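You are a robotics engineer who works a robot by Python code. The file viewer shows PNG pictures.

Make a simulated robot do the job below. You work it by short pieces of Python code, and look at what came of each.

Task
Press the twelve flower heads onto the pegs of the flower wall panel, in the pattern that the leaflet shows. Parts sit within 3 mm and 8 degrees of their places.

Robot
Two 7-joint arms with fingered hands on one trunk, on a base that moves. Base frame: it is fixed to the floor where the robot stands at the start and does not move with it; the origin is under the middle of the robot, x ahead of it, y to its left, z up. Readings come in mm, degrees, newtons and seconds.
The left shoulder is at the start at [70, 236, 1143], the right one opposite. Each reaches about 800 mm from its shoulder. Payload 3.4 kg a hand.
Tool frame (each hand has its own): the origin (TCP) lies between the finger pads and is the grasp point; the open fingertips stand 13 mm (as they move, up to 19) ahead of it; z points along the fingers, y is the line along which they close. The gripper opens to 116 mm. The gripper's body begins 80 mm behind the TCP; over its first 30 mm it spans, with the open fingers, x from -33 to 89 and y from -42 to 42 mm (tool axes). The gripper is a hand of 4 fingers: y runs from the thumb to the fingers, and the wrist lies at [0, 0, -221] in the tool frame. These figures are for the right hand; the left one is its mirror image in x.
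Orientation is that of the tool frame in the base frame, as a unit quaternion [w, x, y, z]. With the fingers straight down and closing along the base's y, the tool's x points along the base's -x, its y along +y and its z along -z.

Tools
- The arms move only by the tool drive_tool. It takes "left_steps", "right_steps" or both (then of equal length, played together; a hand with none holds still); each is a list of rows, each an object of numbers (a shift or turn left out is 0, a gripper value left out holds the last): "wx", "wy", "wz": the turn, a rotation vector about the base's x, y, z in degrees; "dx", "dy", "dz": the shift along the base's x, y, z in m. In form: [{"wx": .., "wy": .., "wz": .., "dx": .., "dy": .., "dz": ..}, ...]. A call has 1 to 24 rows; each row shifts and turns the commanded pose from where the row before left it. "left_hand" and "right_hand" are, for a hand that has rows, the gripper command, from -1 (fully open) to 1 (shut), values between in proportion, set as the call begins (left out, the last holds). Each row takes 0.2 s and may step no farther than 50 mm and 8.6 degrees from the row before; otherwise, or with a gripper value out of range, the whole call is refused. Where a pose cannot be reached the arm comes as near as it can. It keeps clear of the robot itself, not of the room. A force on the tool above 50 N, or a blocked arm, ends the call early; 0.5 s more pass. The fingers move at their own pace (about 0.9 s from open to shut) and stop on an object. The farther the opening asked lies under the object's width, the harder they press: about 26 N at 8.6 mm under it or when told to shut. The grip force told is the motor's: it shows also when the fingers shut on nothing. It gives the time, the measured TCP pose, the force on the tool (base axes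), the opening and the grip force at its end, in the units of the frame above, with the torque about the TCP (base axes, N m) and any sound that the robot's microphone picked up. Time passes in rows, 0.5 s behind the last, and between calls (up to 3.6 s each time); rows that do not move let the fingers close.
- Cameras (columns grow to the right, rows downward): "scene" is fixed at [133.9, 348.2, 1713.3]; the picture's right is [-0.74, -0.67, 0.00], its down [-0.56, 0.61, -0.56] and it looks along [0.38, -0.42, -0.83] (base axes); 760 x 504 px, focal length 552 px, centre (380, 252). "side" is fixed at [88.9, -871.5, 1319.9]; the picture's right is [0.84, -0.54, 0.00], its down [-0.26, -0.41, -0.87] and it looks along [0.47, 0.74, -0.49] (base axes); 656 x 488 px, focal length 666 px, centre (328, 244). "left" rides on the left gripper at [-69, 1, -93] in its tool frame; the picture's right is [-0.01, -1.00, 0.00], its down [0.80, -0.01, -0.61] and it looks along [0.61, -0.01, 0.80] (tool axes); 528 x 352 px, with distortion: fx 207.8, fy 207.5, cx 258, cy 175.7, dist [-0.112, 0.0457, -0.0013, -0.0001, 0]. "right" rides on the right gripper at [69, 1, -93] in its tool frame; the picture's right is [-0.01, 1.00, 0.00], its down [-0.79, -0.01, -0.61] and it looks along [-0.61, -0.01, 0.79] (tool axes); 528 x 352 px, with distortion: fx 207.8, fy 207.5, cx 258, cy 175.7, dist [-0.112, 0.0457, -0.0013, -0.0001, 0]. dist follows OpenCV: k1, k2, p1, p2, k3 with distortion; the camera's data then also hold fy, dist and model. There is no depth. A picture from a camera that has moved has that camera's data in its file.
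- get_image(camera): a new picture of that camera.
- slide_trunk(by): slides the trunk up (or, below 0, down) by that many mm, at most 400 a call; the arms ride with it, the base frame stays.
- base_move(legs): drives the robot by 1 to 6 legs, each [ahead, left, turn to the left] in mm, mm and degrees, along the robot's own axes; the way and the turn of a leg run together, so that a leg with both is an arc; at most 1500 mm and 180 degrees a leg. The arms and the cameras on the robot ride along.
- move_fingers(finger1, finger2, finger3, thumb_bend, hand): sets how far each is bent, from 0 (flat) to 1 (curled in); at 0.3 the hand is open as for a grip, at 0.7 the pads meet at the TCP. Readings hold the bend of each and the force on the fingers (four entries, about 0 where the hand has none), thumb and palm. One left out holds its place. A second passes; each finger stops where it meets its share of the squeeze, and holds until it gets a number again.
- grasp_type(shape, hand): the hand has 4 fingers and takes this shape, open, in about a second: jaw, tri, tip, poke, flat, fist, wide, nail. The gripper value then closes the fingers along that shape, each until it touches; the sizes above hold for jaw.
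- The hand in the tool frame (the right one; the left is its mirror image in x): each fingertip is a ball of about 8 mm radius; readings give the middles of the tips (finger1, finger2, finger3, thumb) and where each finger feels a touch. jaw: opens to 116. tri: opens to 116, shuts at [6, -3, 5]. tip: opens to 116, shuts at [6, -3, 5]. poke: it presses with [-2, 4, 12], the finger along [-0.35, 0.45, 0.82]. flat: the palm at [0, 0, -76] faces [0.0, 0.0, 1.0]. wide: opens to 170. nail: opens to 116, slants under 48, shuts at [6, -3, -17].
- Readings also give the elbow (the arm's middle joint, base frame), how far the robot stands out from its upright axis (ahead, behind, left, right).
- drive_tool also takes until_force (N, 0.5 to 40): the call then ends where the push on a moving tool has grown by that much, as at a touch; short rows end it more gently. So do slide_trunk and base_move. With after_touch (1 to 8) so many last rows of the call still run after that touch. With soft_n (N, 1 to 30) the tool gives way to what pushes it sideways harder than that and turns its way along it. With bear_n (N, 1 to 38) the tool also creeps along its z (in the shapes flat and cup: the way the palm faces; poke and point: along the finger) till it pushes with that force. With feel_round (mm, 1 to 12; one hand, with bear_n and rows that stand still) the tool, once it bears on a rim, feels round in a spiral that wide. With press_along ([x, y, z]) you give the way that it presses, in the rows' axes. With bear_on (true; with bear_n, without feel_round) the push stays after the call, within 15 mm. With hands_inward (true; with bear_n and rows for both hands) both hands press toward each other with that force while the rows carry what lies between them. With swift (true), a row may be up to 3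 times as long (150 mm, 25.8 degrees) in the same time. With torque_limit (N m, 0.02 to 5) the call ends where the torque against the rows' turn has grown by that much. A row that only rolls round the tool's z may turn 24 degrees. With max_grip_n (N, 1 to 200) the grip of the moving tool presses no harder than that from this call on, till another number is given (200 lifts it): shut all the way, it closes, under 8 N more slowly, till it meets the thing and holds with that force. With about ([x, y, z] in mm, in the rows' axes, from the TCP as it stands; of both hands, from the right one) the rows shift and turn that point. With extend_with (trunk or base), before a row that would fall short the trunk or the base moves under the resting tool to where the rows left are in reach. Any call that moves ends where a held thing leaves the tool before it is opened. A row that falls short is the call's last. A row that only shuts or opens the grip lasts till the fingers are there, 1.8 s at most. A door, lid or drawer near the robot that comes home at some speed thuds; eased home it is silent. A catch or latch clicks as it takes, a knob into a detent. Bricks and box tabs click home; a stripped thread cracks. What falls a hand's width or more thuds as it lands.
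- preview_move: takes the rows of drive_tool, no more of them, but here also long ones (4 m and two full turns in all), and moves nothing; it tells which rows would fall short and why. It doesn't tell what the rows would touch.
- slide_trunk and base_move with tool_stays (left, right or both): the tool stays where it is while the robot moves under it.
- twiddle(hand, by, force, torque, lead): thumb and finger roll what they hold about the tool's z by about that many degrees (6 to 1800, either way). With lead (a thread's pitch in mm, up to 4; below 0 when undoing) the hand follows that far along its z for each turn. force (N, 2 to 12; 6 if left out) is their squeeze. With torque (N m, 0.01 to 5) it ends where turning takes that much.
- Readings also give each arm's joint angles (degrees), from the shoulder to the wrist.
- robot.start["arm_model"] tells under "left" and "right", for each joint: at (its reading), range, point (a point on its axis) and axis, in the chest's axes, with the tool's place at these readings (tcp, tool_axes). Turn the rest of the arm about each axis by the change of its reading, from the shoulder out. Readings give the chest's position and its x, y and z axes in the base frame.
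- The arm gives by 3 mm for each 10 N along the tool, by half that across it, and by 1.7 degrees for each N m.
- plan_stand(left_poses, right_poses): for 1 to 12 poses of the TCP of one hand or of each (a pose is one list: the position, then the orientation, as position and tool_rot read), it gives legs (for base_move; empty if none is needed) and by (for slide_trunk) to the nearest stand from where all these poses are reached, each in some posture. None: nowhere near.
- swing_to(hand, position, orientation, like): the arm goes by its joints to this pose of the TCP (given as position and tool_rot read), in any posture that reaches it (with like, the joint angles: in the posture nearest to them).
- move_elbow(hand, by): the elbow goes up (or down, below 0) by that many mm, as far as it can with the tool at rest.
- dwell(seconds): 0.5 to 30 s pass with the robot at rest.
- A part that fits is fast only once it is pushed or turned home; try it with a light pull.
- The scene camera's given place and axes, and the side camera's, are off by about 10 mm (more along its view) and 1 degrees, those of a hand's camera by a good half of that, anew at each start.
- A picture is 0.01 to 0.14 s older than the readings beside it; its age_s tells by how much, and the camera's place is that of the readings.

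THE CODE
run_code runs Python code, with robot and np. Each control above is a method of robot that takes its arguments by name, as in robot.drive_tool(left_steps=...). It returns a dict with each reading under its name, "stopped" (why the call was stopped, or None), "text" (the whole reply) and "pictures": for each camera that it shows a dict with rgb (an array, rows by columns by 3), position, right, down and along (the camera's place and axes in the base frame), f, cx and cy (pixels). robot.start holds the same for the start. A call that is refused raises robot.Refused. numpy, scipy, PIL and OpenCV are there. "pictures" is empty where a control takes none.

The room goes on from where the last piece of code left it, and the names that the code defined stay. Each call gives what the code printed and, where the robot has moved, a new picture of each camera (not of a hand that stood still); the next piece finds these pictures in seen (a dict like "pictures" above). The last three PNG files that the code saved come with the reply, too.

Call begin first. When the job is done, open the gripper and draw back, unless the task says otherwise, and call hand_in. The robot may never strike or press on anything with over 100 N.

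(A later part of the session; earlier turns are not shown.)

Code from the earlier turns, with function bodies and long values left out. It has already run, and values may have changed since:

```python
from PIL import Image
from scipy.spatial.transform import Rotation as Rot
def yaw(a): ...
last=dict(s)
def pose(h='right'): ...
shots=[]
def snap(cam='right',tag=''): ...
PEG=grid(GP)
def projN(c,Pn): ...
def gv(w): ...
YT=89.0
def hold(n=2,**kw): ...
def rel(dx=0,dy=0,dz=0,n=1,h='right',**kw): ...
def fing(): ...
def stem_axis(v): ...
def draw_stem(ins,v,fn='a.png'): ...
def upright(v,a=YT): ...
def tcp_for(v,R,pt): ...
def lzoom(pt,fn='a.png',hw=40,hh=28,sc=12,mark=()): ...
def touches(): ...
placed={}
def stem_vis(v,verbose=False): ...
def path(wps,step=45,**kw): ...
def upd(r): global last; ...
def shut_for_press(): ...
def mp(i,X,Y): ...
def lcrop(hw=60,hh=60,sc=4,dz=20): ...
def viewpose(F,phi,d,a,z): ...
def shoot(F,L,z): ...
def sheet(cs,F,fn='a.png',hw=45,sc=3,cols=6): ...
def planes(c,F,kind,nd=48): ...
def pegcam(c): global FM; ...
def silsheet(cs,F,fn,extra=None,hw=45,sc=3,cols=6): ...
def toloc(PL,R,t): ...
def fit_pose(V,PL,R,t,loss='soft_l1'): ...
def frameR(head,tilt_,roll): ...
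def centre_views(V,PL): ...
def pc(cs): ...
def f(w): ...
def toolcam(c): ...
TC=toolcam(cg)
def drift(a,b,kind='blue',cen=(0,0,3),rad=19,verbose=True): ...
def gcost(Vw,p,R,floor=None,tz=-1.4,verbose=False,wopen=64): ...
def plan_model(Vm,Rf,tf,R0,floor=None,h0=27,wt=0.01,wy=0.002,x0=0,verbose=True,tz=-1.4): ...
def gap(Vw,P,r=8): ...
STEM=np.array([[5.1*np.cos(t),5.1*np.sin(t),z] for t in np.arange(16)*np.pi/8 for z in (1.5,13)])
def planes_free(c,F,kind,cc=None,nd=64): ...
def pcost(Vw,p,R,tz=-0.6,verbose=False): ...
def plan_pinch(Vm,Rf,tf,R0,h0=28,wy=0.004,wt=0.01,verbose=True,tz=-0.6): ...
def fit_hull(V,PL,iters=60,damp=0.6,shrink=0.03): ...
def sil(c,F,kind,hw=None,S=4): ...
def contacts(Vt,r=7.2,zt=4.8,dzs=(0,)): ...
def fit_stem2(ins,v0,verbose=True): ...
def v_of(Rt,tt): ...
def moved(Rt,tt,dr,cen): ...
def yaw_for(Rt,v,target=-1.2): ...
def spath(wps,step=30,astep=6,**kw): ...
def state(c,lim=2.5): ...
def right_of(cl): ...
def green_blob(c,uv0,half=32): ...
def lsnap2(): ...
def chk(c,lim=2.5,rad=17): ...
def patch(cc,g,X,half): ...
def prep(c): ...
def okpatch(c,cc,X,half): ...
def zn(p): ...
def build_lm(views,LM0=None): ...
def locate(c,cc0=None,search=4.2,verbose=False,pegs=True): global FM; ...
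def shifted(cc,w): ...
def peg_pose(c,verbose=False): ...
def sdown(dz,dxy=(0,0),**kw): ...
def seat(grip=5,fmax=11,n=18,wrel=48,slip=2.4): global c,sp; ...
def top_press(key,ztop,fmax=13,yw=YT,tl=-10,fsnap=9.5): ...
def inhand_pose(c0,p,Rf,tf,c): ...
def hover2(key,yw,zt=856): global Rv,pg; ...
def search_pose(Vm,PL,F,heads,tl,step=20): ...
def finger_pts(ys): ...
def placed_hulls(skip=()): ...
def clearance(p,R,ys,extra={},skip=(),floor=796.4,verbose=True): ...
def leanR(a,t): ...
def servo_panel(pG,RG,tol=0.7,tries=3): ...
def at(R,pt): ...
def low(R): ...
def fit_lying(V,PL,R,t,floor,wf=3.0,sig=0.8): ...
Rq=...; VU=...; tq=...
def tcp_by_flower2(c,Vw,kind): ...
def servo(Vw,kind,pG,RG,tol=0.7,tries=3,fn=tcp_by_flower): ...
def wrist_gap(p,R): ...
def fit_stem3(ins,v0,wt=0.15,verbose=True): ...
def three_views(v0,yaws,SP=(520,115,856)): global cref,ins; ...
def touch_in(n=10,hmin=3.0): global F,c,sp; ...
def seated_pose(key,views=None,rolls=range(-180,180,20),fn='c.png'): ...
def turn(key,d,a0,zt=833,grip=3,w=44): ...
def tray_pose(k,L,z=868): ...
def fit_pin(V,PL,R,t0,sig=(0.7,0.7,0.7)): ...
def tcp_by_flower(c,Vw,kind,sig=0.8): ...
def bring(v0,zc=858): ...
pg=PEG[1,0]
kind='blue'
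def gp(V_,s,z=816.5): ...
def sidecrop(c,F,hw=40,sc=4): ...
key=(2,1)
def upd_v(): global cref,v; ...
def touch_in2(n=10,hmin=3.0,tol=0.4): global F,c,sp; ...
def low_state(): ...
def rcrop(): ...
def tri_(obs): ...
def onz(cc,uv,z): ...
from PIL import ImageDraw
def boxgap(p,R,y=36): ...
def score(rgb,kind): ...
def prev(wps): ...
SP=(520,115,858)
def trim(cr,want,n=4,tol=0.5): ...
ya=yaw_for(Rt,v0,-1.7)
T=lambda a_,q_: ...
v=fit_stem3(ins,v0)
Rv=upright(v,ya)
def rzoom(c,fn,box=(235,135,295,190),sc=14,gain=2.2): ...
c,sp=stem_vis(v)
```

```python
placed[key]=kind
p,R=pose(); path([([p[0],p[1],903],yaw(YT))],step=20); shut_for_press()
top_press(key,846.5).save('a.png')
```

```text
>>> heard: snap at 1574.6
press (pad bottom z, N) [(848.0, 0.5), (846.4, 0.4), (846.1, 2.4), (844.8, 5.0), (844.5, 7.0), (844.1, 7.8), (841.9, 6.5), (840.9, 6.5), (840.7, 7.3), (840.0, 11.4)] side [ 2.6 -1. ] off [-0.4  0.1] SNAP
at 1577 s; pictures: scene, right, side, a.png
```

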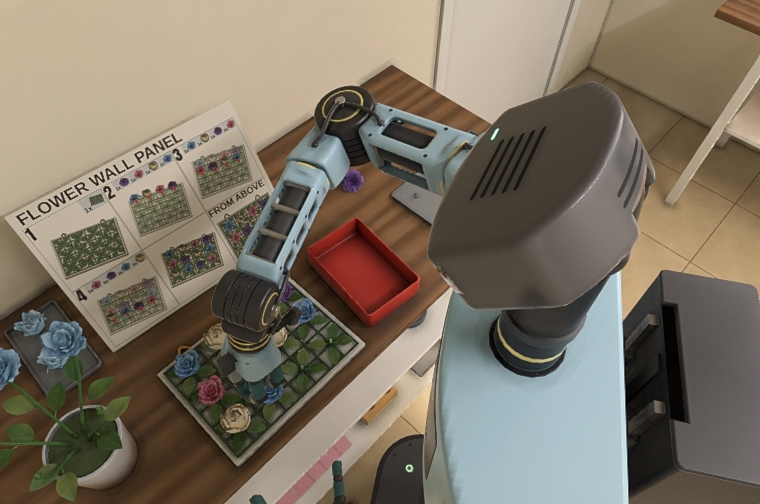

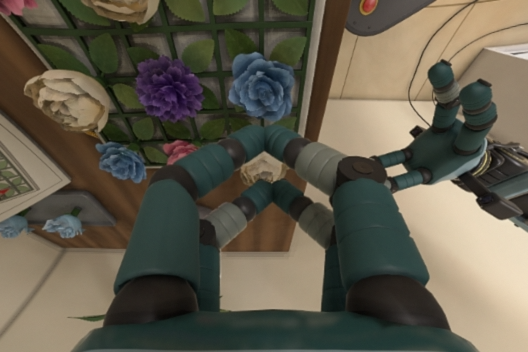

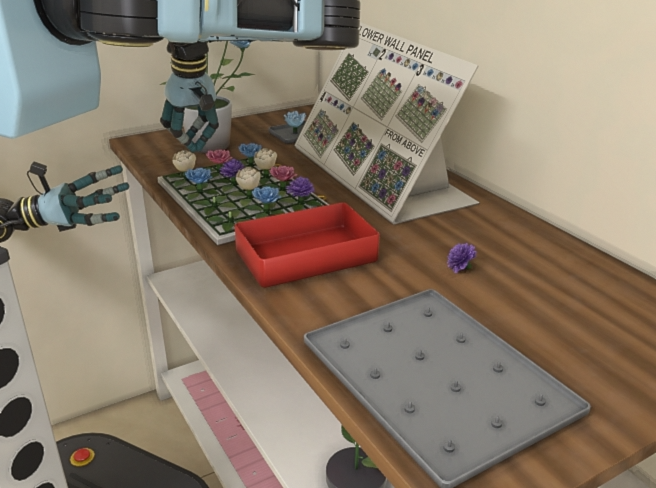

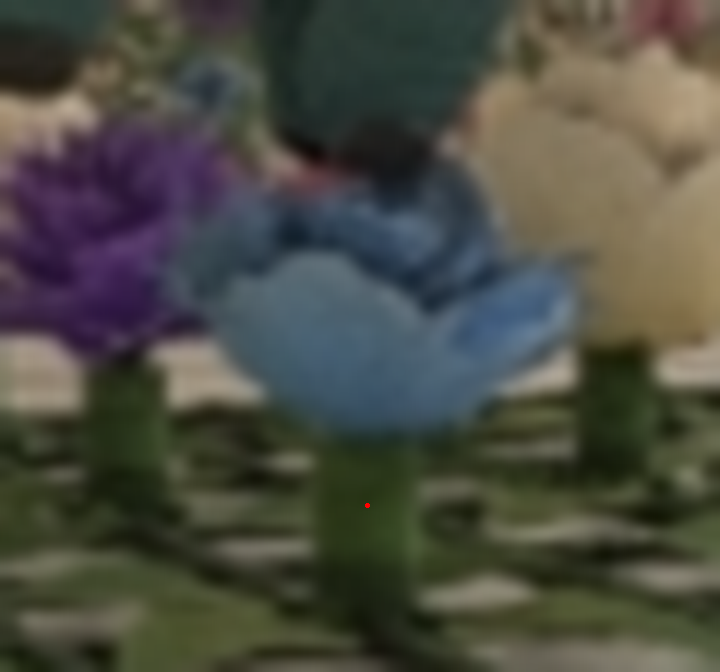

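```python
kind='purple'; key=(2,2); ZB=[0.5,0.7,-0.2,-0.2]
hold(2,right_hand=-1,max_grip_n=5)
spath([([560,60,905],yaw(100)),([630,-90,900],yaw(105)),([690,-200,885],yaw(110))],step=40); print(last['right_joint angles'])
FT=np.array([735,-228,800.])
tv=shoot(FT,[(100,70,100),(50,70,60),(20,110,40),(150,60,140),(200,40,170)],875); print(last['right_joint angles'])
VUS=np.r_[VU,STEM]
PLt=[planes_free(c,FT,'purple') for c in tv]
Rf,tf,e_=fit_pose(VU,PLt,Rq,tq); print(Rf.as_euler('ZYZ',degrees=True),tf,e_)
search_pose(VU,PLt,FT,[141],41,step=30)
Rf,tf=fit_lying(VU,PLt,Rf,tf,780.3,wf=1.0)
silsheet(tv,FT,'a.png',[(Rf.apply(VU)+tf,(255,0,0)),(Rf.apply(STEM)+tf,(255,255,255))],hw=50,sc=4,cols=3)
```

```text
[79.6, 99.5, -97.6, 103.9, -92.7, 72.1, 14.8]
[66.9, 95.9, -87.6, 99.3, -91.3, 68.9, -46.2]
[141.2  38.5   7.6] [ 754.2 -237.5  781.9] 0.5518889863677056
[(0.55, [141.0, 38.0, 7.0]), (0.9, [146.0, 49.0, 126.0]), (0.93, [156.0, 47.0, 177.0]), (0.97, [151.0, 40.0, -85.0])]
rms 0.3 view offs [[-0.1, 0.0, 0.1], [0.1, -0.8, 0.9], [-0.7, -0.4, 0.1], [1.1, 0.4, -0.2], [0.0, 0.6, -0.0]] floor [1.3 0.6] [140.5  39.3   8.8] [ 754.1 -238.1  782.9]
at 1593 s; pictures: scene, right, side, a.png
```

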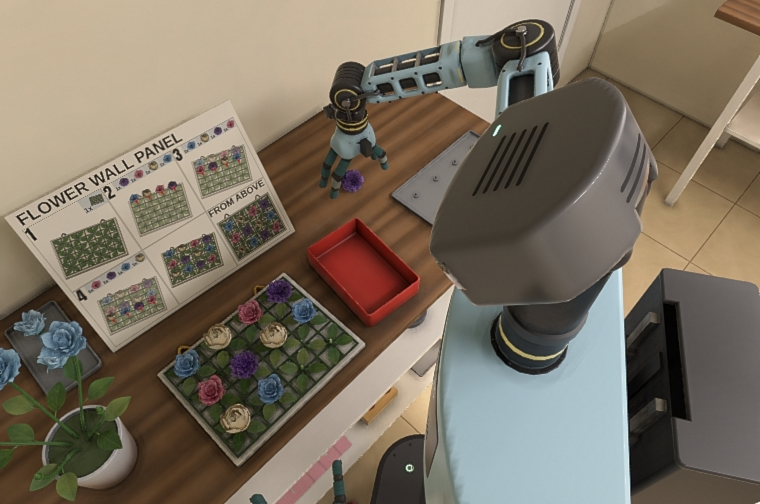

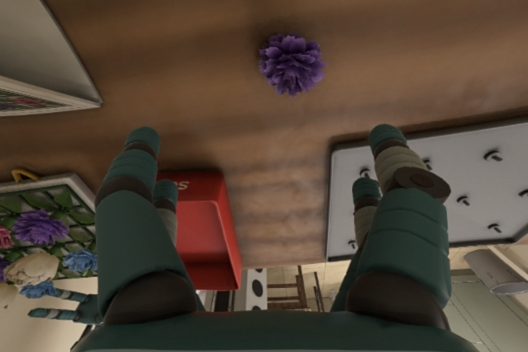

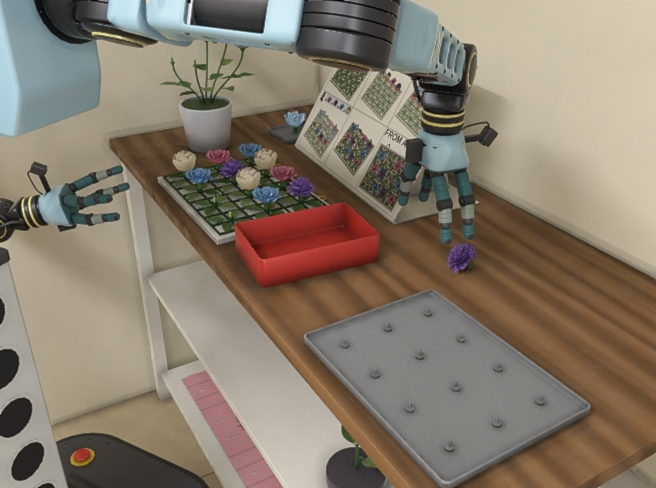

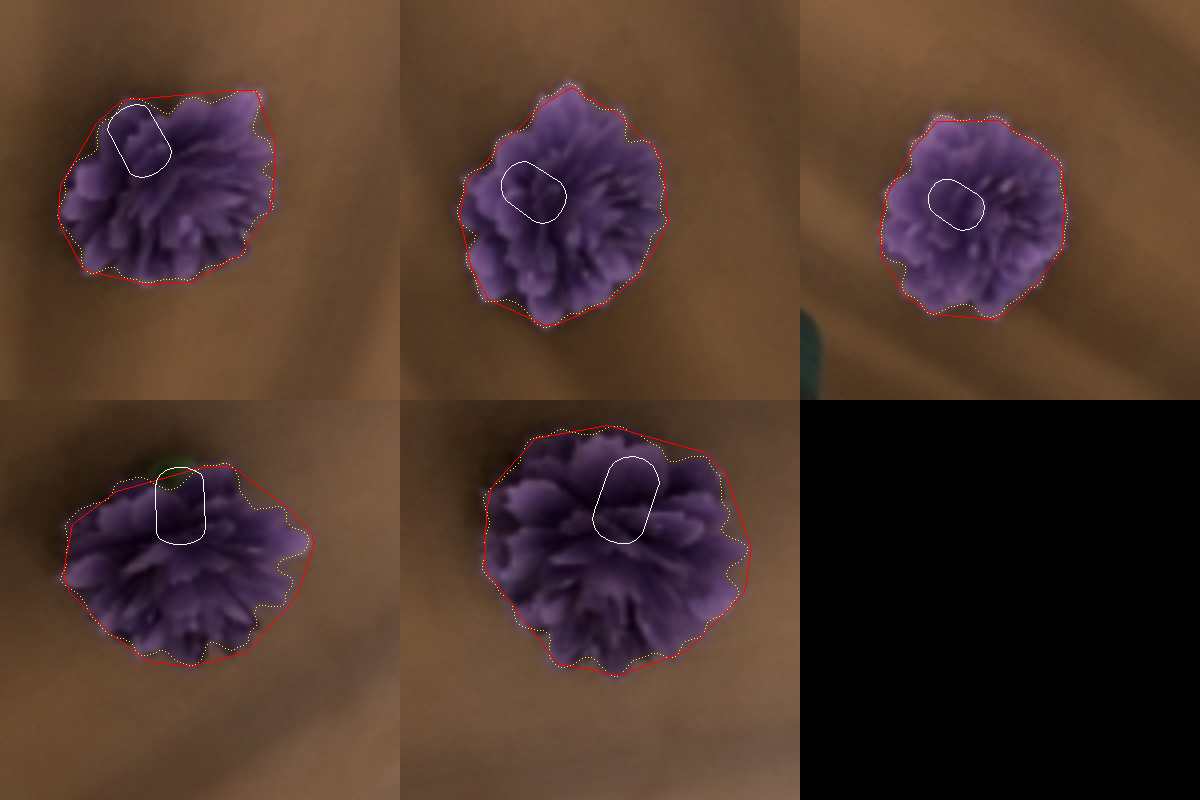

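```python
Vw=Rf.apply(VU)+tf; plans={}
for dy in (-40,-30,-20,-10,0,10,20,30,40):
    pG,RG,cost=plan_pinch(VU,Rf,tf,leanR(140.5,34)*Rot.from_euler('z',dy,degrees=True),h0=21,tz=-0.2,wy=0.02); plans[dy]=(pG,RG,cost)
    Rt=RG.inv()*Rf; v0=v_of(Rt,RG.inv().apply(tf-pG))
    print('>>',dy,round(cost,1),boxgap(pG,RG,37),'ya',round(yaw_for(Rt,v0,-1.7)),prev([(pG+[0,0,60],RG),(pG,RG)])[:60])
```

```text
y [ 32.3 -32.3] touch [[0.3, -7.2, -0.2], [-1.3, 7.0, -0.2]] z-2/+2 [1.6 1.6] [-2.  -1.8] x-/+ [ 0.1 -1.5] [0.5 0.1] xmax 7.8 cost 7.8
   w [-1.6  3.  -1.6  2.7 -0.7] stem in tool [-15.8  -0.2  27.3] [0.1 0.  1. ] tips z [812. 787.]
>> -40 8.4 (59.3, 58.0, 779.2) ya 24 every row is in reach
y [ 31.9 -31.9] touch [[-0.4, -7.2, -0.1], [-0.7, 7.1, -0.1]] z-2/+2 [1.8 1. ] [-1.9 -1.2] x-/+ [-0.6 -0.8] [ 0.2 -0.7] xmax 6.8 cost 5.2
   w [-0.7  3.5 -1.3  1.2 -0.4] stem in tool [-16.3  -0.7  26.9] [0.1 0.  1. ] tips z [810. 790.]
>> -30 5.3 (65.0, 63.5, 781.7) ya 17 every row is in reach
y [ 31.9 -31.9] touch [[0.4, -7.1, -0.4], [0.0, 7.2, 0.1]] z-2/+2 [1.3 0.6] [-2.  -0.7] x-/+ [-0.9 -0. ] [1. 0.] xmax 8.0 cost 3.9
   w [-1.2  3.8 -1.  -0.5  0.6] stem in tool [-15.5  -0.5  26.5] [0.1 0.1 1. ] tips z [806. 792.]
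>> -20 4.0 (68.7, 67.3, 784.1) ya 10 every row is in reach
y [ 31.9 -32.1] touch [[-0.2, -7.2, -0.2], [0.7, 7.2, 0.2]] z-2/+2 [1.4 0.5] [-1.9 -0.7] x-/+ [-0.8  0.6] [0.3 0.8] xmax 6.6 cost 4.2
   w [ 0.7  3.6 -0.6 -2.1  1. ] stem in tool [-17.   -0.4  26.1] [0.1 0.1 1. ] tips z [804. 796.]
>> -10 4.6 (73.9, 73.2, 787.2) ya 4 every row is in reach
y [ 31.5 -31.4] touch [[1.3, -7.1, 0.2], [-0.4, 7.2, 0.1]] z-2/+2 [0.9 0.3] [-0.3 -0.8] x-/+ [ 0.3 -0.5] [ 1.9 -0.2] xmax 6.1 cost 4.7
   w [ 2.4  2.5 -0.4  5.7 -0.6] stem in tool [-17.9  -1.8  26. ] [ 0.1 -0.   1. ] tips z [796. 803.]
>> 0 7.3 (82.9, 80.2, 788.0) ya -22 every row is in reach
y [ 31.3 -31.1] touch [[1.3, -7.1, -0.1], [-0.1, 7.2, 0.2]] z-2/+2 [0.4 0.4] [-0.4 -0.1] x-/+ [ 0.5 -0.4] [1.6 0.1] xmax 6.4 cost 3.5
   w [ 2.3  2.1 -1.4  2.4 -0.5] stem in tool [-17.7  -1.5  27. ] [ 0.1 -0.   1. ] tips z [796. 805.]
>> 10 4.0 (81.3, 80.3, 787.3) ya -25 every row is in reach
y [ 31.  -30.9] touch [[0.8, -7.2, -0.1], [0.1, 7.2, -0.1]] z-2/+2 [0. 0.] [-0.3 -0.5] x-/+ [ 0.8 -1. ] [0.8 0.6] xmax 6.2 cost 1.5
   w [2.6 1.6 1.3 0.5 1.3] stem in tool [-17.9  -0.1  24.2] [0.1 0.  1. ] tips z [789. 807.]
>> 20 1.6 (79.1, 80.2, 781.1) ya -32 every row is in reach
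y [ 30.6 -30.5] touch [[0.4, -7.2, 0.0], [-0.2, 7.2, 0.1]] z-2/+2 [0.2 0.7] [-0.  -1.1] x-/+ [ 0.3 -0.7] [0.5 0.3] xmax 6.5 cost 1.7
   w [ 2.6  0.9 -0.8  0.7 -1.3] stem in tool [-17.9  -1.9  26.4] [ 0.1 -0.1  1. ] tips z [791. 809.]
>> 30 1.8 (72.7, 71.5, 782.3) ya -42 every row is in reach
y [ 30.6 -30.5] touch [[0.0, -7.2, 0.4], [0.4, 7.2, 0.0]] z-2/+2 [0.5 0.4] [ 0.4 -1. ] x-/+ [-0.   0.1] [0.4 0.6] xmax 6.9 cost 2.0
   w [ 2.5  0.6 -1.1 -2.3  0. ] stem in tool [-17.8  -1.   26.7] [ 0.1 -0.1  1. ] tips z [788. 812.]
>> 40 2.4 (69.9, 68.8, 779.8) ya -46 every row is in reach
at 1593 s; pictures: scene, side
```

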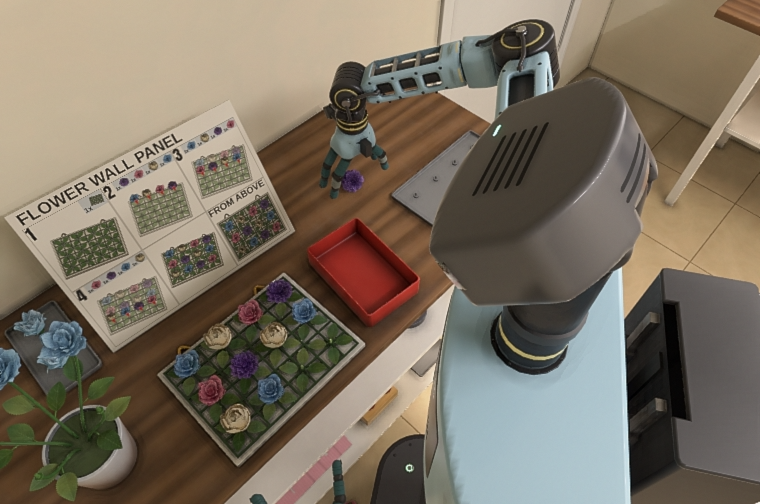

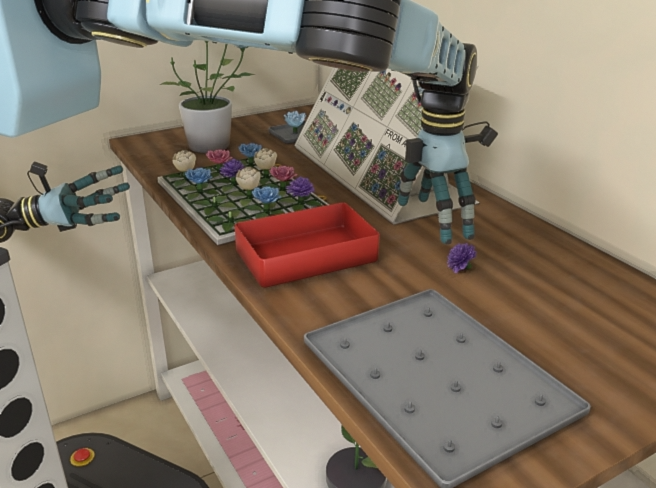

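```python
pG,RG,cost=plan_pinch(VU,Rf,tf,leanR(140.5,32)*Rot.from_euler('z',17,degrees=True),h0=21,tz=0.0,wy=0.2,wt=0.2); ax=RG.apply([0,0,1.])
Rt=RG.inv()*Rf; v0=v_of(Rt,RG.inv().apply(tf-pG)); ya=yaw_for(Rt,v0,-1.7)%360; print(v0,ya,boxgap(pG,RG,37))
for a_ in (ya,ya-15,45,135):
    Rv=upright(v0,a_); q=tcp_for(v0,Rv,PEG[key]+[0,0,-2]); print(round(a_),end=''); clearance(q,Rv,[8,31,31,8],skip=[key]); clearance(q,Rv,[35]*4,skip=[key])
path([(pG+[0,0,65],RG)],step=25,right_hand=gv(60),max_grip_n=5); print(last['right_joint angles'])
path([(pG-ax*22+[0,0,12],RG)],step=15); hold(2,max_grip_n=1.4); fing()
c=snap(); p,s,e=tcp_by_flower(c,Vw,kind); print(p-pose()[0],s,e)
silsheet([c],Vw.mean(0),'a.png',[(Vw,(255,0,0)),(Rf.apply(STEM)+tf,(255,255,255))],hw=70,sc=5,cols=1)
```

```text
y [ 31.2 -31.2] touch [[1.1, -7.1, -0.1], [-0.1, 7.2, 0.2]] z-2/+2 [0.2 0.4] [-0.3 -0. ] x-/+ [ 0.7 -1. ] [1.4 0.3] xmax 5.4 cost 2.6
   w [ 3.2  2.1 -1.2  0.1  0.3] stem in tool [-17.9  -1.3  26.7] [ 0.1 -0.   1. ] tips z [794. 807.]
[-18.1  -1.2  25.2   7.   -1.5] 332.2385437501915 (84.7, 83.9, 786.2)
332  clear {(2, 1): 6.3, 'floor': 15.4}
  clear {(2, 1): -6.2, 'floor': 14.7}
317  clear {(1, 2): 24.1, (2, 1): 3.0, 'floor': 15.4}
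  clear {(1, 2): 23.5, (1, 1): 27.7, (2, 1): -13.5, 'floor': 14.7}
45  clear {(1, 2): 20.9, (2, 1): 22.8, 'floor': 15.4}
  clear {(1, 3): 22.9, (1, 2): 20.2, (2, 1): 21.4, ('peg', 2, 3): 10.0, 'floor': 14.7}
135  clear {(1, 2): -10.1, (1, 1): 29.1, (2, 1): 17.4, 'floor': 15.4}
  clear {(1, 2): -22.5, (1, 1): 26.4, (2, 1): 16.0, ('peg', 2, 3): 10.2, 'floor': 14.7}
[61.9, 97.4, -89.6, 110.3, -132.6, 63.6, 27.8]
w 59.7 g 0.0 ff [0.1, 0.1, 0.0, 0.0, 0.1, 0.1] tips [[19.3, 37.9, 4.5], [-19.3, 37.8, 4.9], [-19.8, -37.6, 5.6], [19.0, -38.1, 5.1]] F [-0.3, 0.2, -0.2] T [0.0, -0.01, 0.04]
[-1.7  0.4 -0. ] [-1.1  0.1 -0.   0.1] 0.3070526115022769
at 1596 s; pictures: scene, right, side, a.png
```

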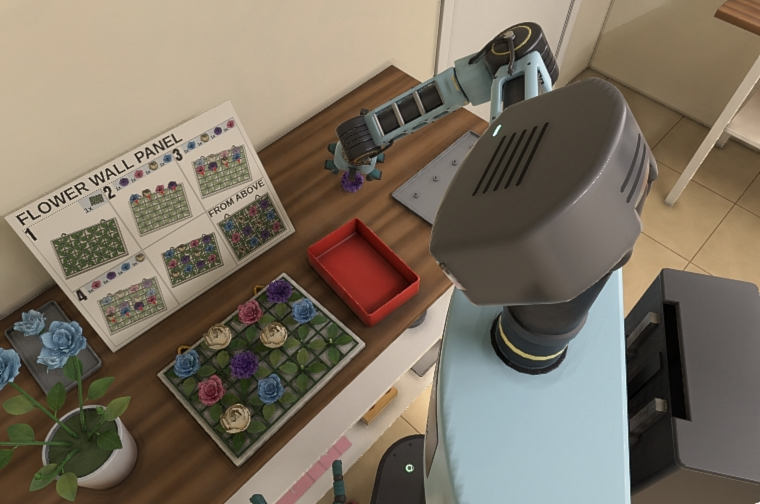

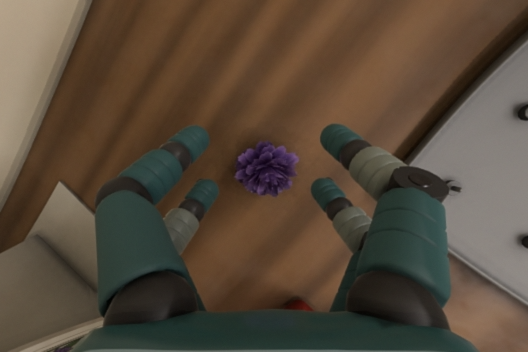

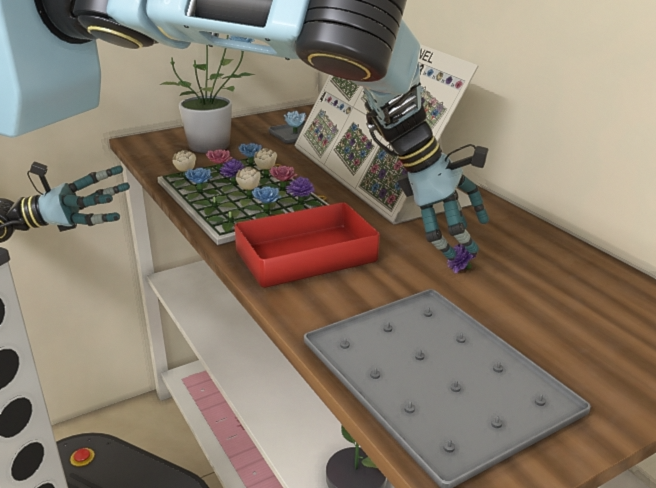

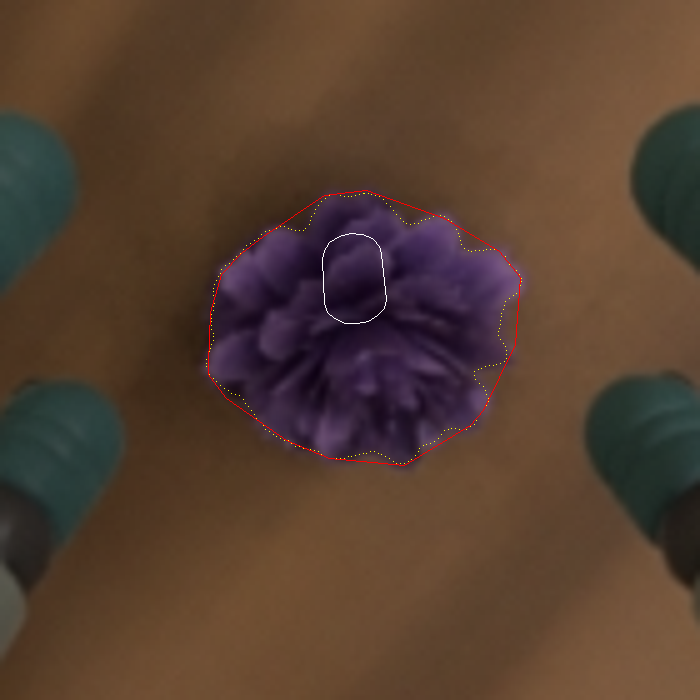

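```python
c0,p=servo(Vw,kind,pG,RG,tries=4,tol=0.6,fn=tcp_by_flower); pcur=p.copy(); fing(); touches()
hold(1,right_hand=1,max_grip_n=1.4); hold(2); hold(2); fing(); touches(); hold(1); touches(); cg=snap(); CEN=np.array([-19,0,-3.])
drift(c0,cg,cen=CEN,rad=17)
```

```text
err [  9.6  -7.1 -31.6] corr [-1.1  0.1 -0.   0.1] fit 0.29 rot [0.2 0.1 0.1]
  err [-1.2 -0.3 -1. ] corr [ 0.1  0.2 -0.   0.4] fit 0.28 rot [0.2 0.1 0.1]
  err [-1.  -0.6  0.8] corr [0.2 1.2 0.  0.2] fit 0.3 rot [0.2 0.1 0.1]
  err [ 0.5 -0.3  0. ] corr [0.7 0.8 0.  0.4] fit 0.27 rot [0.2 0.1 0.1]
  err [ 0.7 -0.3  0.1] corr [0.6 0.7 0.  0.3] fit 0.29 rot [0.2 0.1 0.1]
w 59.7 g 0.0 ff [0.0, 0.0, 0.0, 0.0, 0.0, 0.0] tips [[19.3, 37.9, 4.5], [-19.3, 37.8, 4.9], [-19.8, -37.6, 5.6], [19.0, -38.1, 5.1]] F [-0.5, -0.2, 0.7] T [0.02, -0.01, -0.02]
w 13.8 g 1.4 ff [0.1, 1.6, 1.7, 0.1, 0.0, 0.1] tips [[19.5, 6.3, 5.1], [-19.0, 32.4, 5.5], [-18.5, -31.8, 5.6], [19.0, -6.8, 5.4]] F [-0.3, -0.5, 0.8] T [0.0, 0.01, 0.0]
     touch-tip [None, [1.8, -7.2, 0.0], [-0.2, 7.2, 0.0], None]
     touch-tip [None, [1.7, -7.2, -1.0], [-0.6, 6.3, -0.5], None]
  drift mm [0.5 0.9 0.6] deg [-0.1 -0.6 -1. ] res 0.13
at 1606 s; pictures: scene, right, side
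```

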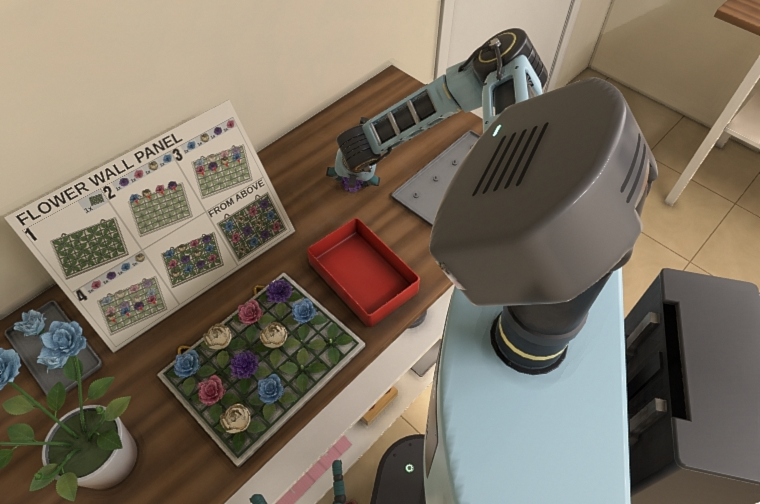

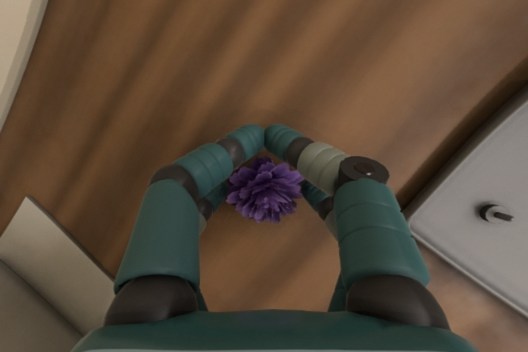

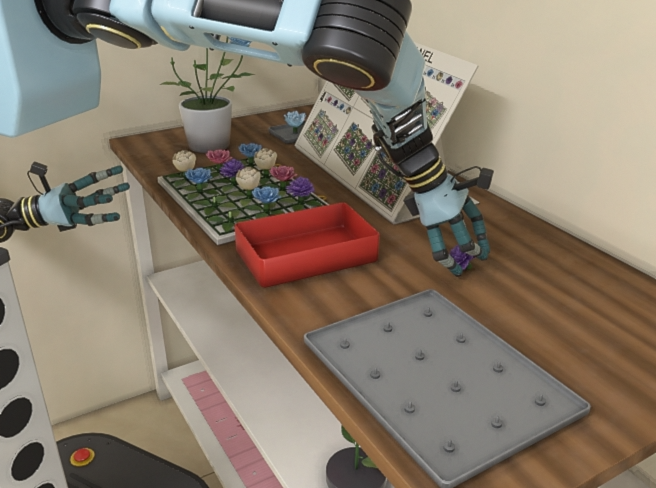

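```python
rel(0,0,8,n=2); chk(snap()); rel(0,0,32,n=3); c=snap(); chk(c)
Rt,tt=inhand_pose(c0,pcur,Rf,tf,c); v0=v_of(Rt,tt); print(v0)
T=lambda a_,q_:(tcp_for(v0,upright(v0,a_),q_),upright(v0,a_))
spath([T(125,[680,-170,858])],step=25,astep=5); chk(snap()); print(last['right_joint angles'],last['right_elbow'])
if last['right_joint angles'][0]<78 and last['right_joint angles'][1]>85:
    upd(robot.move_elbow(hand='right',by=last['chest position'][2]-12-last['right_elbow'][2])); print(last['right_joint angles'],last['right_elbow'])
spath([T(125,[635,-60,864]),T(130,[600,30,866]),T(150,[555,95,864]),T(165,SP)],step=32,astep=6); print(last['right_joint angles'])
assert last['right_joint angles'][0]>0
ins=[]
for a_ in (165,105,45):
    spath([T(a_,SP)],astep=7); hold(1); ins.append(lsnap2()); cref=shots[-2]; chk(cref,lim=3)
v=fit_stem3(ins,v0); draw_stem(ins,v,'a.png'); print(last['right_joint angles'])
```

```text
drift mm [-0.4 -0.   0.2] deg [ 0.   0.3 -0. ] res 0.05
   ff [0.1 1.6 1.7 0.1]     touch-tip [None, [2.5, -7.4, -0.7], [-0.5, 7.1, -0.7], None]
  drift mm [-0.1 -0.   0.1] deg [0.  0.3 0.1] res 0.05
   ff [0.1 1.5 1.7 0.1]     touch-tip [None, [1.7, -7.8, -0.7], [-1.1, 6.6, -0.8], None]
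[-16.8  -0.8  26.1   7.4  -1.6]
  drift mm [ 0.3 -0.1 -0.2] deg [ 0.5  0.2 -0. ] res 0.1
   ff [0.1 1.5 1.6 0.1]     touch-tip [None, [1.7, -5.8, -0.8], [-0.4, 6.6, -1.0], None]
[64.0, 95.4, -82.5, 97.1, -82.4, 73.6, -5.3] [453.6, -336.9, 1199.8]
[67.2, 95.6, -84.8, 97.4, -82.6, 74.6, -5.1] [452.4, -334.9, 1196.2]
[69.7, 55.4, -86.0, 119.1, -98.9, 83.4, 18.9]
   lm 13 pegs 0 w [1.55, 0.7, -0.96, -0.13, -0.11, -0.64] med 0.49
  drift mm [ 0.5 -0.2 -0.3] deg [ 0.7  0.8 -0. ] res 0.14
   ff [0.  1.6 1.5 0. ]     touch-tip [None, [2.0, -5.0, -0.3], [0.0, 5.6, 0.3], None]
   lm 4 pegs 2 w [2.26, 0.99, -0.26, 0.01, 0.0, -0.61] med 0.18
  drift mm [ 0.3 -0.2 -0. ] deg [ 0.5  0.3 -0.5] res 0.1
   ff [0.  1.4 1.5 0.1]     touch-tip [None, [1.6, -5.0, -0.8], [1.6, 5.0, 0.0], None]
   lm 7 pegs 2 w [1.85, 2.0, -0.15, 0.18, -0.0, -1.03] med 0.21
  drift mm [ 0.9 -0.3 -0.6] deg [ 0.8  0.8 -0.4] res 0.2
   ff [0.1 1.5 1.5 0.1]     touch-tip [None, [1.9, -5.2, -0.8], [1.1, 6.3, 0.0], None]
stem [-15.86, -0.62, 26.38, 7.83, -3.17] model [-16.8, -0.8, 26.1, 7.4, -1.6] r 4.87 n [35, 41, 42] off [-0.0, 0.1, -0.0, -0.0, -0.1, 0.6, 0.0, 0.0, -0.4, -0.0, 0.0]
[59.6, 60.7, -81.9, 136.7, -119.7, 83.0, 150.8]
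at 1626 s; pictures: scene, right, side, a.png
```

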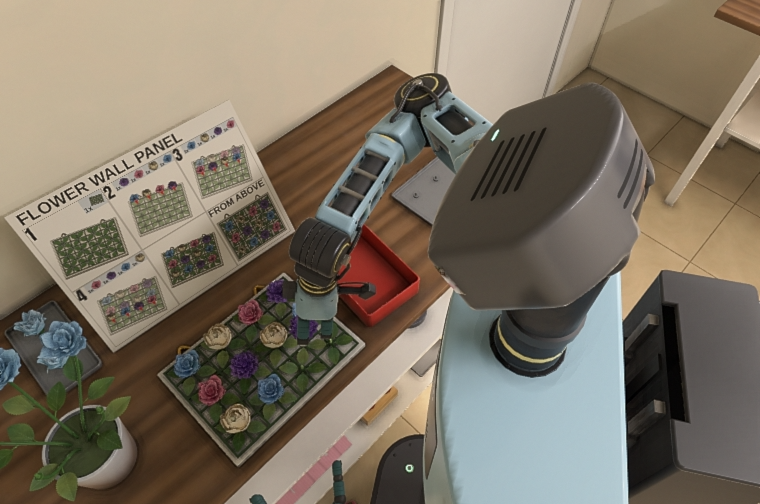

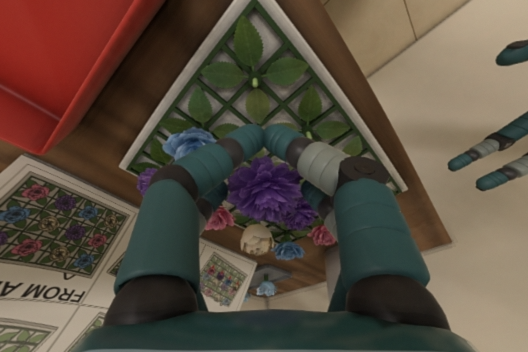

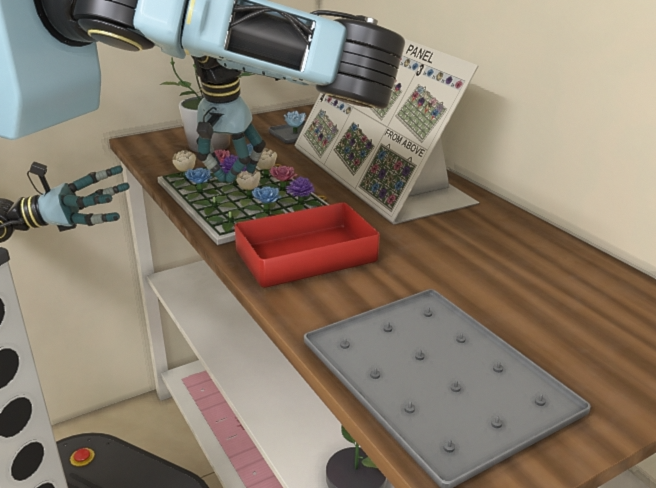

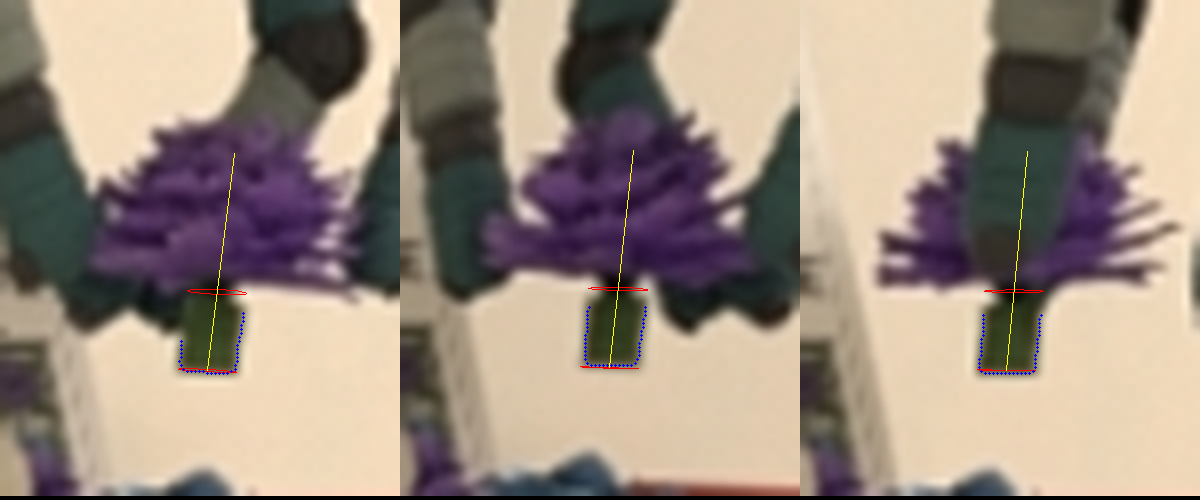

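```python
ya=50; Rv=upright(v,ya); q=tcp_for(v,Rv,PEG[key]+[0,0,-2]); clearance(q,Rv,[8,32,32,8],skip=[key]); clearance(q,Rv,[37]*4,skip=[key])
c,sp=hover2(key,ya,856); upd_v(); c,sp=stem_vis(v,True); print(sp-pg); lzoom(pg+[0,0,8],'a.png',hw=20,hh=20,sc=18,mark=[pg,sp]); print(last['right_finger forces'],last['right_joint angles']); touches()
rzoom(c,'b.png')
```

```text
clear {(1, 3): 23.1, (1, 2): 15.3, (2, 1): 24.6, 'floor': 16.1}
  clear {(1, 3): 19.8, (1, 2): 14.2, (2, 1): 23.0, ('peg', 2, 3): 10.1, 'floor': 14.5}
   lm 5 pegs 1 w [2.81, 2.42, -0.23, 0.01, 0.02, -0.57] med 0.17
hover [ 1.1  0.3 13.5]
      [-1.  -0.1 11.7]
      [ 0.8 -0.3  8.9]
      [0.3 0.2 8.1]
  drift mm [-0.1 -0.   0.1] deg [ 0.1 -0.1  0.1] res 0.07
  drift mm [-0.1 -0.   0.2] deg [-0.  -0.1 -0. ] res 0.07
v [-16.1  -0.6  26.6   7.8  -3.1]
   lm 5 pegs 1 w [3.14, 2.18, -0.27, 0.01, 0.02, -0.6] med 0.27
[0.2 0.4 8. ]
[0.1, 1.4, 1.5, 0.0, 0.1, 0.0] [57.2, 51.6, -87.2, 130.4, -125.6, 79.2, 150.3]
     touch-tip [None, [2.0, -4.9, -1.0], [1.5, 5.5, 0.0], None]
at 1633 s; pictures: scene, right, side, a.png, b.png
```

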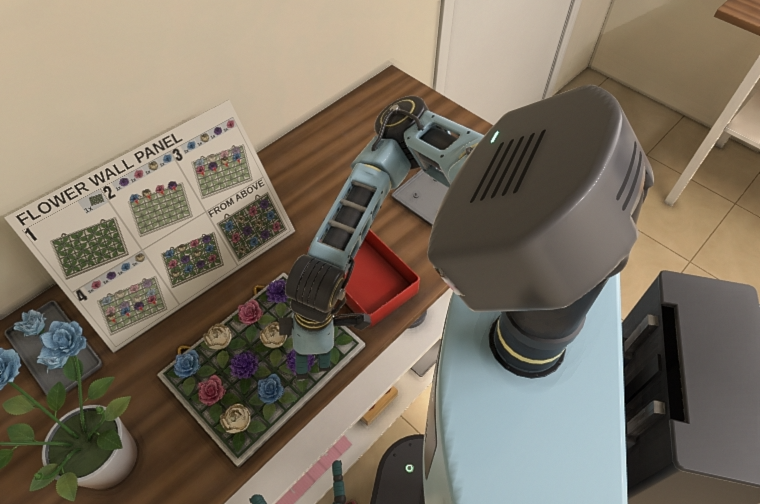

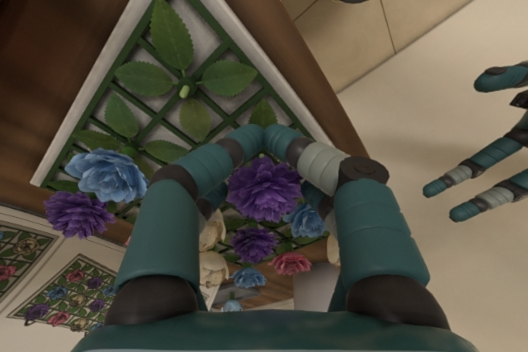

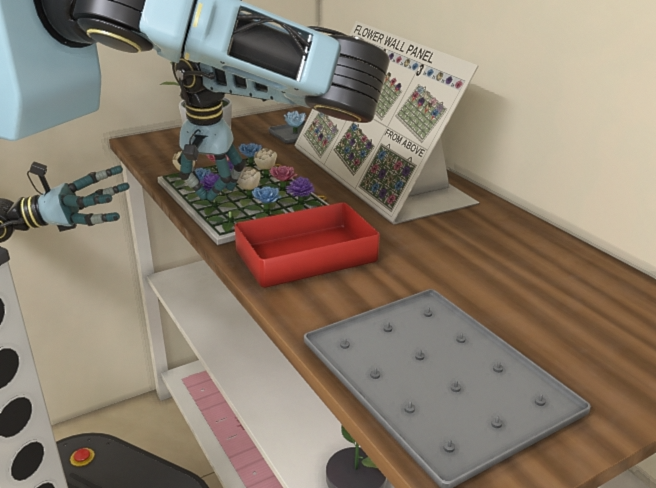

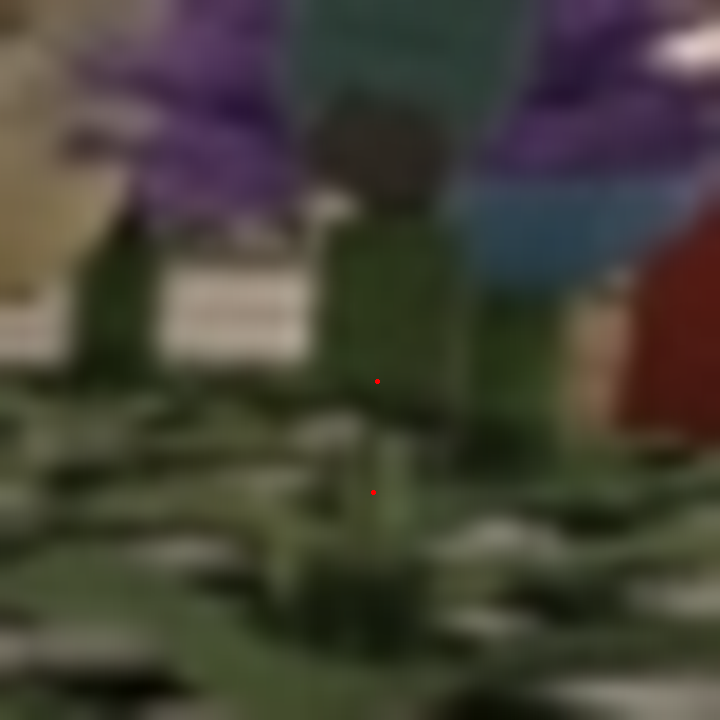

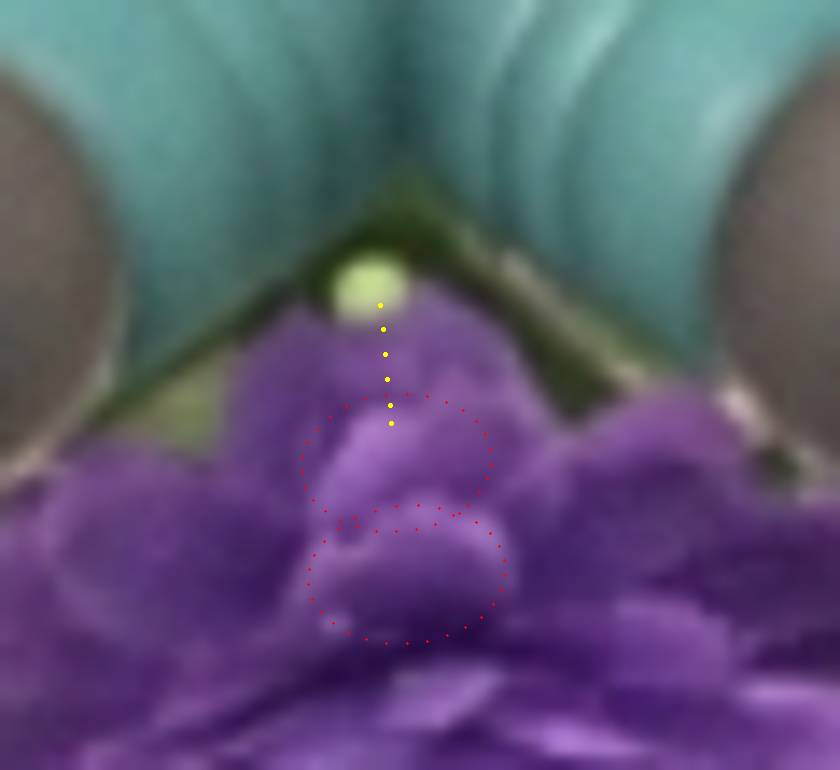

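```python
v[:3]+=Rv.inv().apply(np.array([-0.6,-0.8,0])*0.4)
hold(2,max_grip_n=3); fing(); touches(); upd_v(); c,sp=stem_vis(v); print(sp-pg)
touch_in2()
```

```text
w 12.9 g 3.1 ff [0.0, 2.8, 2.7, 0.0, 0.0, 0.0] tips [[19.5, 6.3, 5.1], [-19.0, 30.6, 5.7], [-19.4, -30.7, 5.0], [19.0, -6.8, 5.4]] F [0.9, -0.4, -0.6] T [0.01, 0.01, 0.0]
     touch-tip [None, [1.3, -5.8, -0.8], [1.1, 5.6, 0.0], None]
  drift mm [ 0.  -0.  -0.2] deg [-0.  -0.  -0.2] res 0.05
v [-15.6  -0.6  26.4   7.7  -3.1]
[0.  0.  8.2]
stem [-0.1 -0.1  7.7] F [ 0.3 -0.1  0.4] ff [0.  2.9 2.9 0. ] drift [ 0. -0. -0.] [-0. -0. -0.]
stem [-0.3 -0.4  7.5] F [-0.4 -0.1 -0.7] ff [0.  3.  2.9 0. ] drift [ 0.1 -0.  -0.1] [-0. -0. -0.]
stem [-0.7  0.2  5.4] F [-0.2  0.3 -0.4] ff [0.  2.9 2.9 0. ] drift [ 0.1 -0.  -0.1] [ 0. -0.  0.]
stem [-0.4 -0.2  5.2] F [ 0.3  0.1 -0.2] ff [0.1 2.6 3.5 0. ] drift [ 0.3 -0.2  0.3] [ 0. -2. -0.]
stem [-0.   0.2  4.4] F [ 0.4 -0.4  1. ] ff [0.  3.  3.2 0. ] drift [ 0.4 -0.1 -0.2] [-0. -0. -0.]
at 1642 s; pictures: scene, right, side, a.png
```

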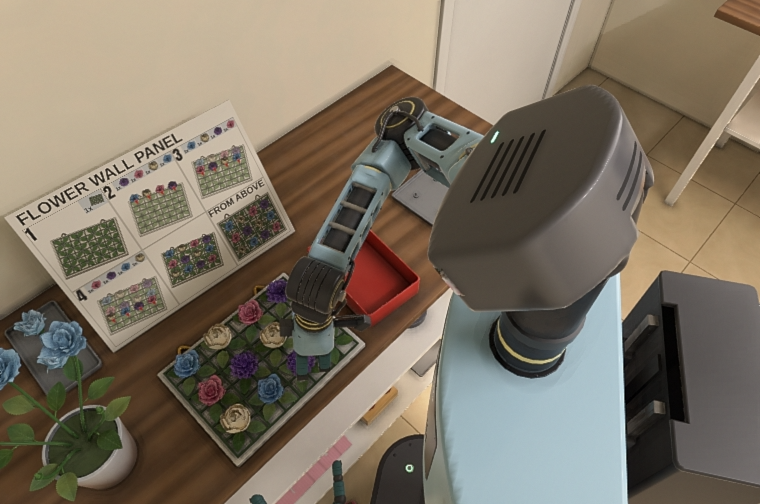

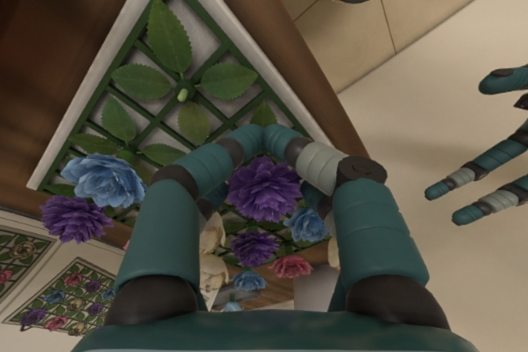

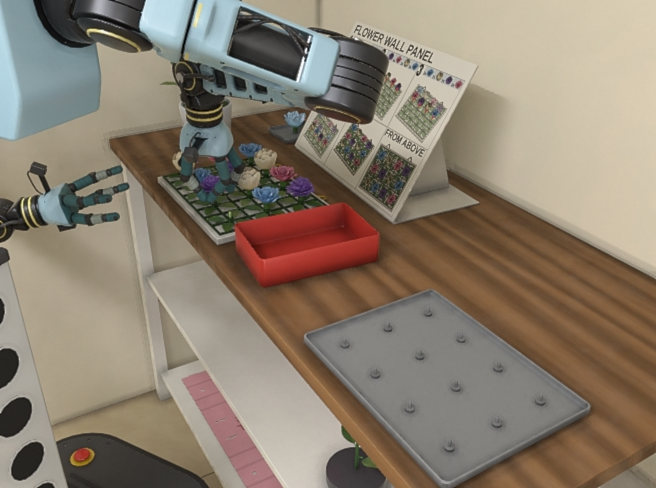

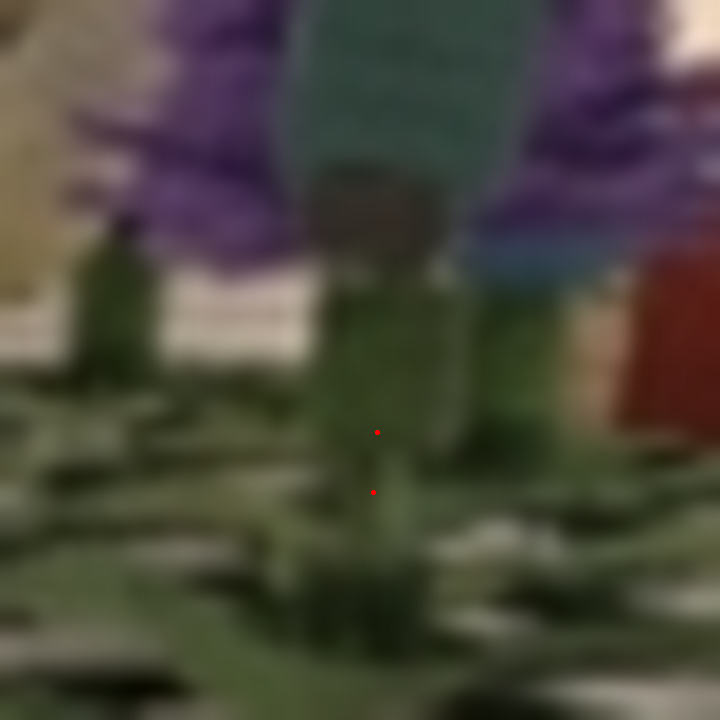

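```python
for it in range(2):
    c,sp,F,dr=sdown(1.0,(0,0),**(dict(max_grip_n=5.5) if it==0 else {}))
    if F[2]>3.2 or np.linalg.norm(dr[:3])>1.3 or np.linalg.norm(dr[3:])>4: raise RuntimeError('check')
seat(grip=5.5,fmax=8,n=5,wrel=56,slip=2.2)
```

```text
stem [-0.3 -0.1  3.8] F [-0.1 -0.1  1.3] ff [0.  5.4 5.6 0. ] drift [ 0.6 -0.1 -0.5] [ 0. -1.  0.]
stem [0.6 0.5 2.7] F [-0.1 -0.2  2.2] ff [0.  5.5 5.6 0. ] drift [ 0.3  0.  -0.7] [-0. -0.  0.]
stem [0.8 0.5 1.8] F [-0.2  0.1  3. ] ff [0.1 5.7 5.6 0. ] drift [ 0.5  0.1 -1.2] [0. 0. 0.]
stem [0.7 0.4 0.9] F [-0.4 -0.3  3.7] ff [0.  5.9 5.8 0.1] drift [ 0.4  0.1 -1. ] [ 0.  0. -0.]
stem [0.  0.1 0.8] F [ 0.1 -0.1  4.4] ff [0.1 5.9 6.  0.1] drift [ 0.5  0.1 -1.3] [ 0. -0. -0.]
stem [-0.1  0.5 -1.2] F [ 0.4 -0.7  5.7] ff [0.  6.  6.3 0. ] drift [ 0.3 -0.1 -1.5] [ 1. -0.  0.]
stem [-0.3  0.3 -1.5] F [-0.3 -0.4  7. ] ff [0.  6.1 6.5 0.1] drift [ 0.4 -0.1 -1.9] [ 1. -0.  0.]
     touch-tip [None, [0.8, -6.3, 0.4], [0.7, 6.1, 1.0], None]
released no snap
at 1655 s; pictures: scene, right, side, a.png
```

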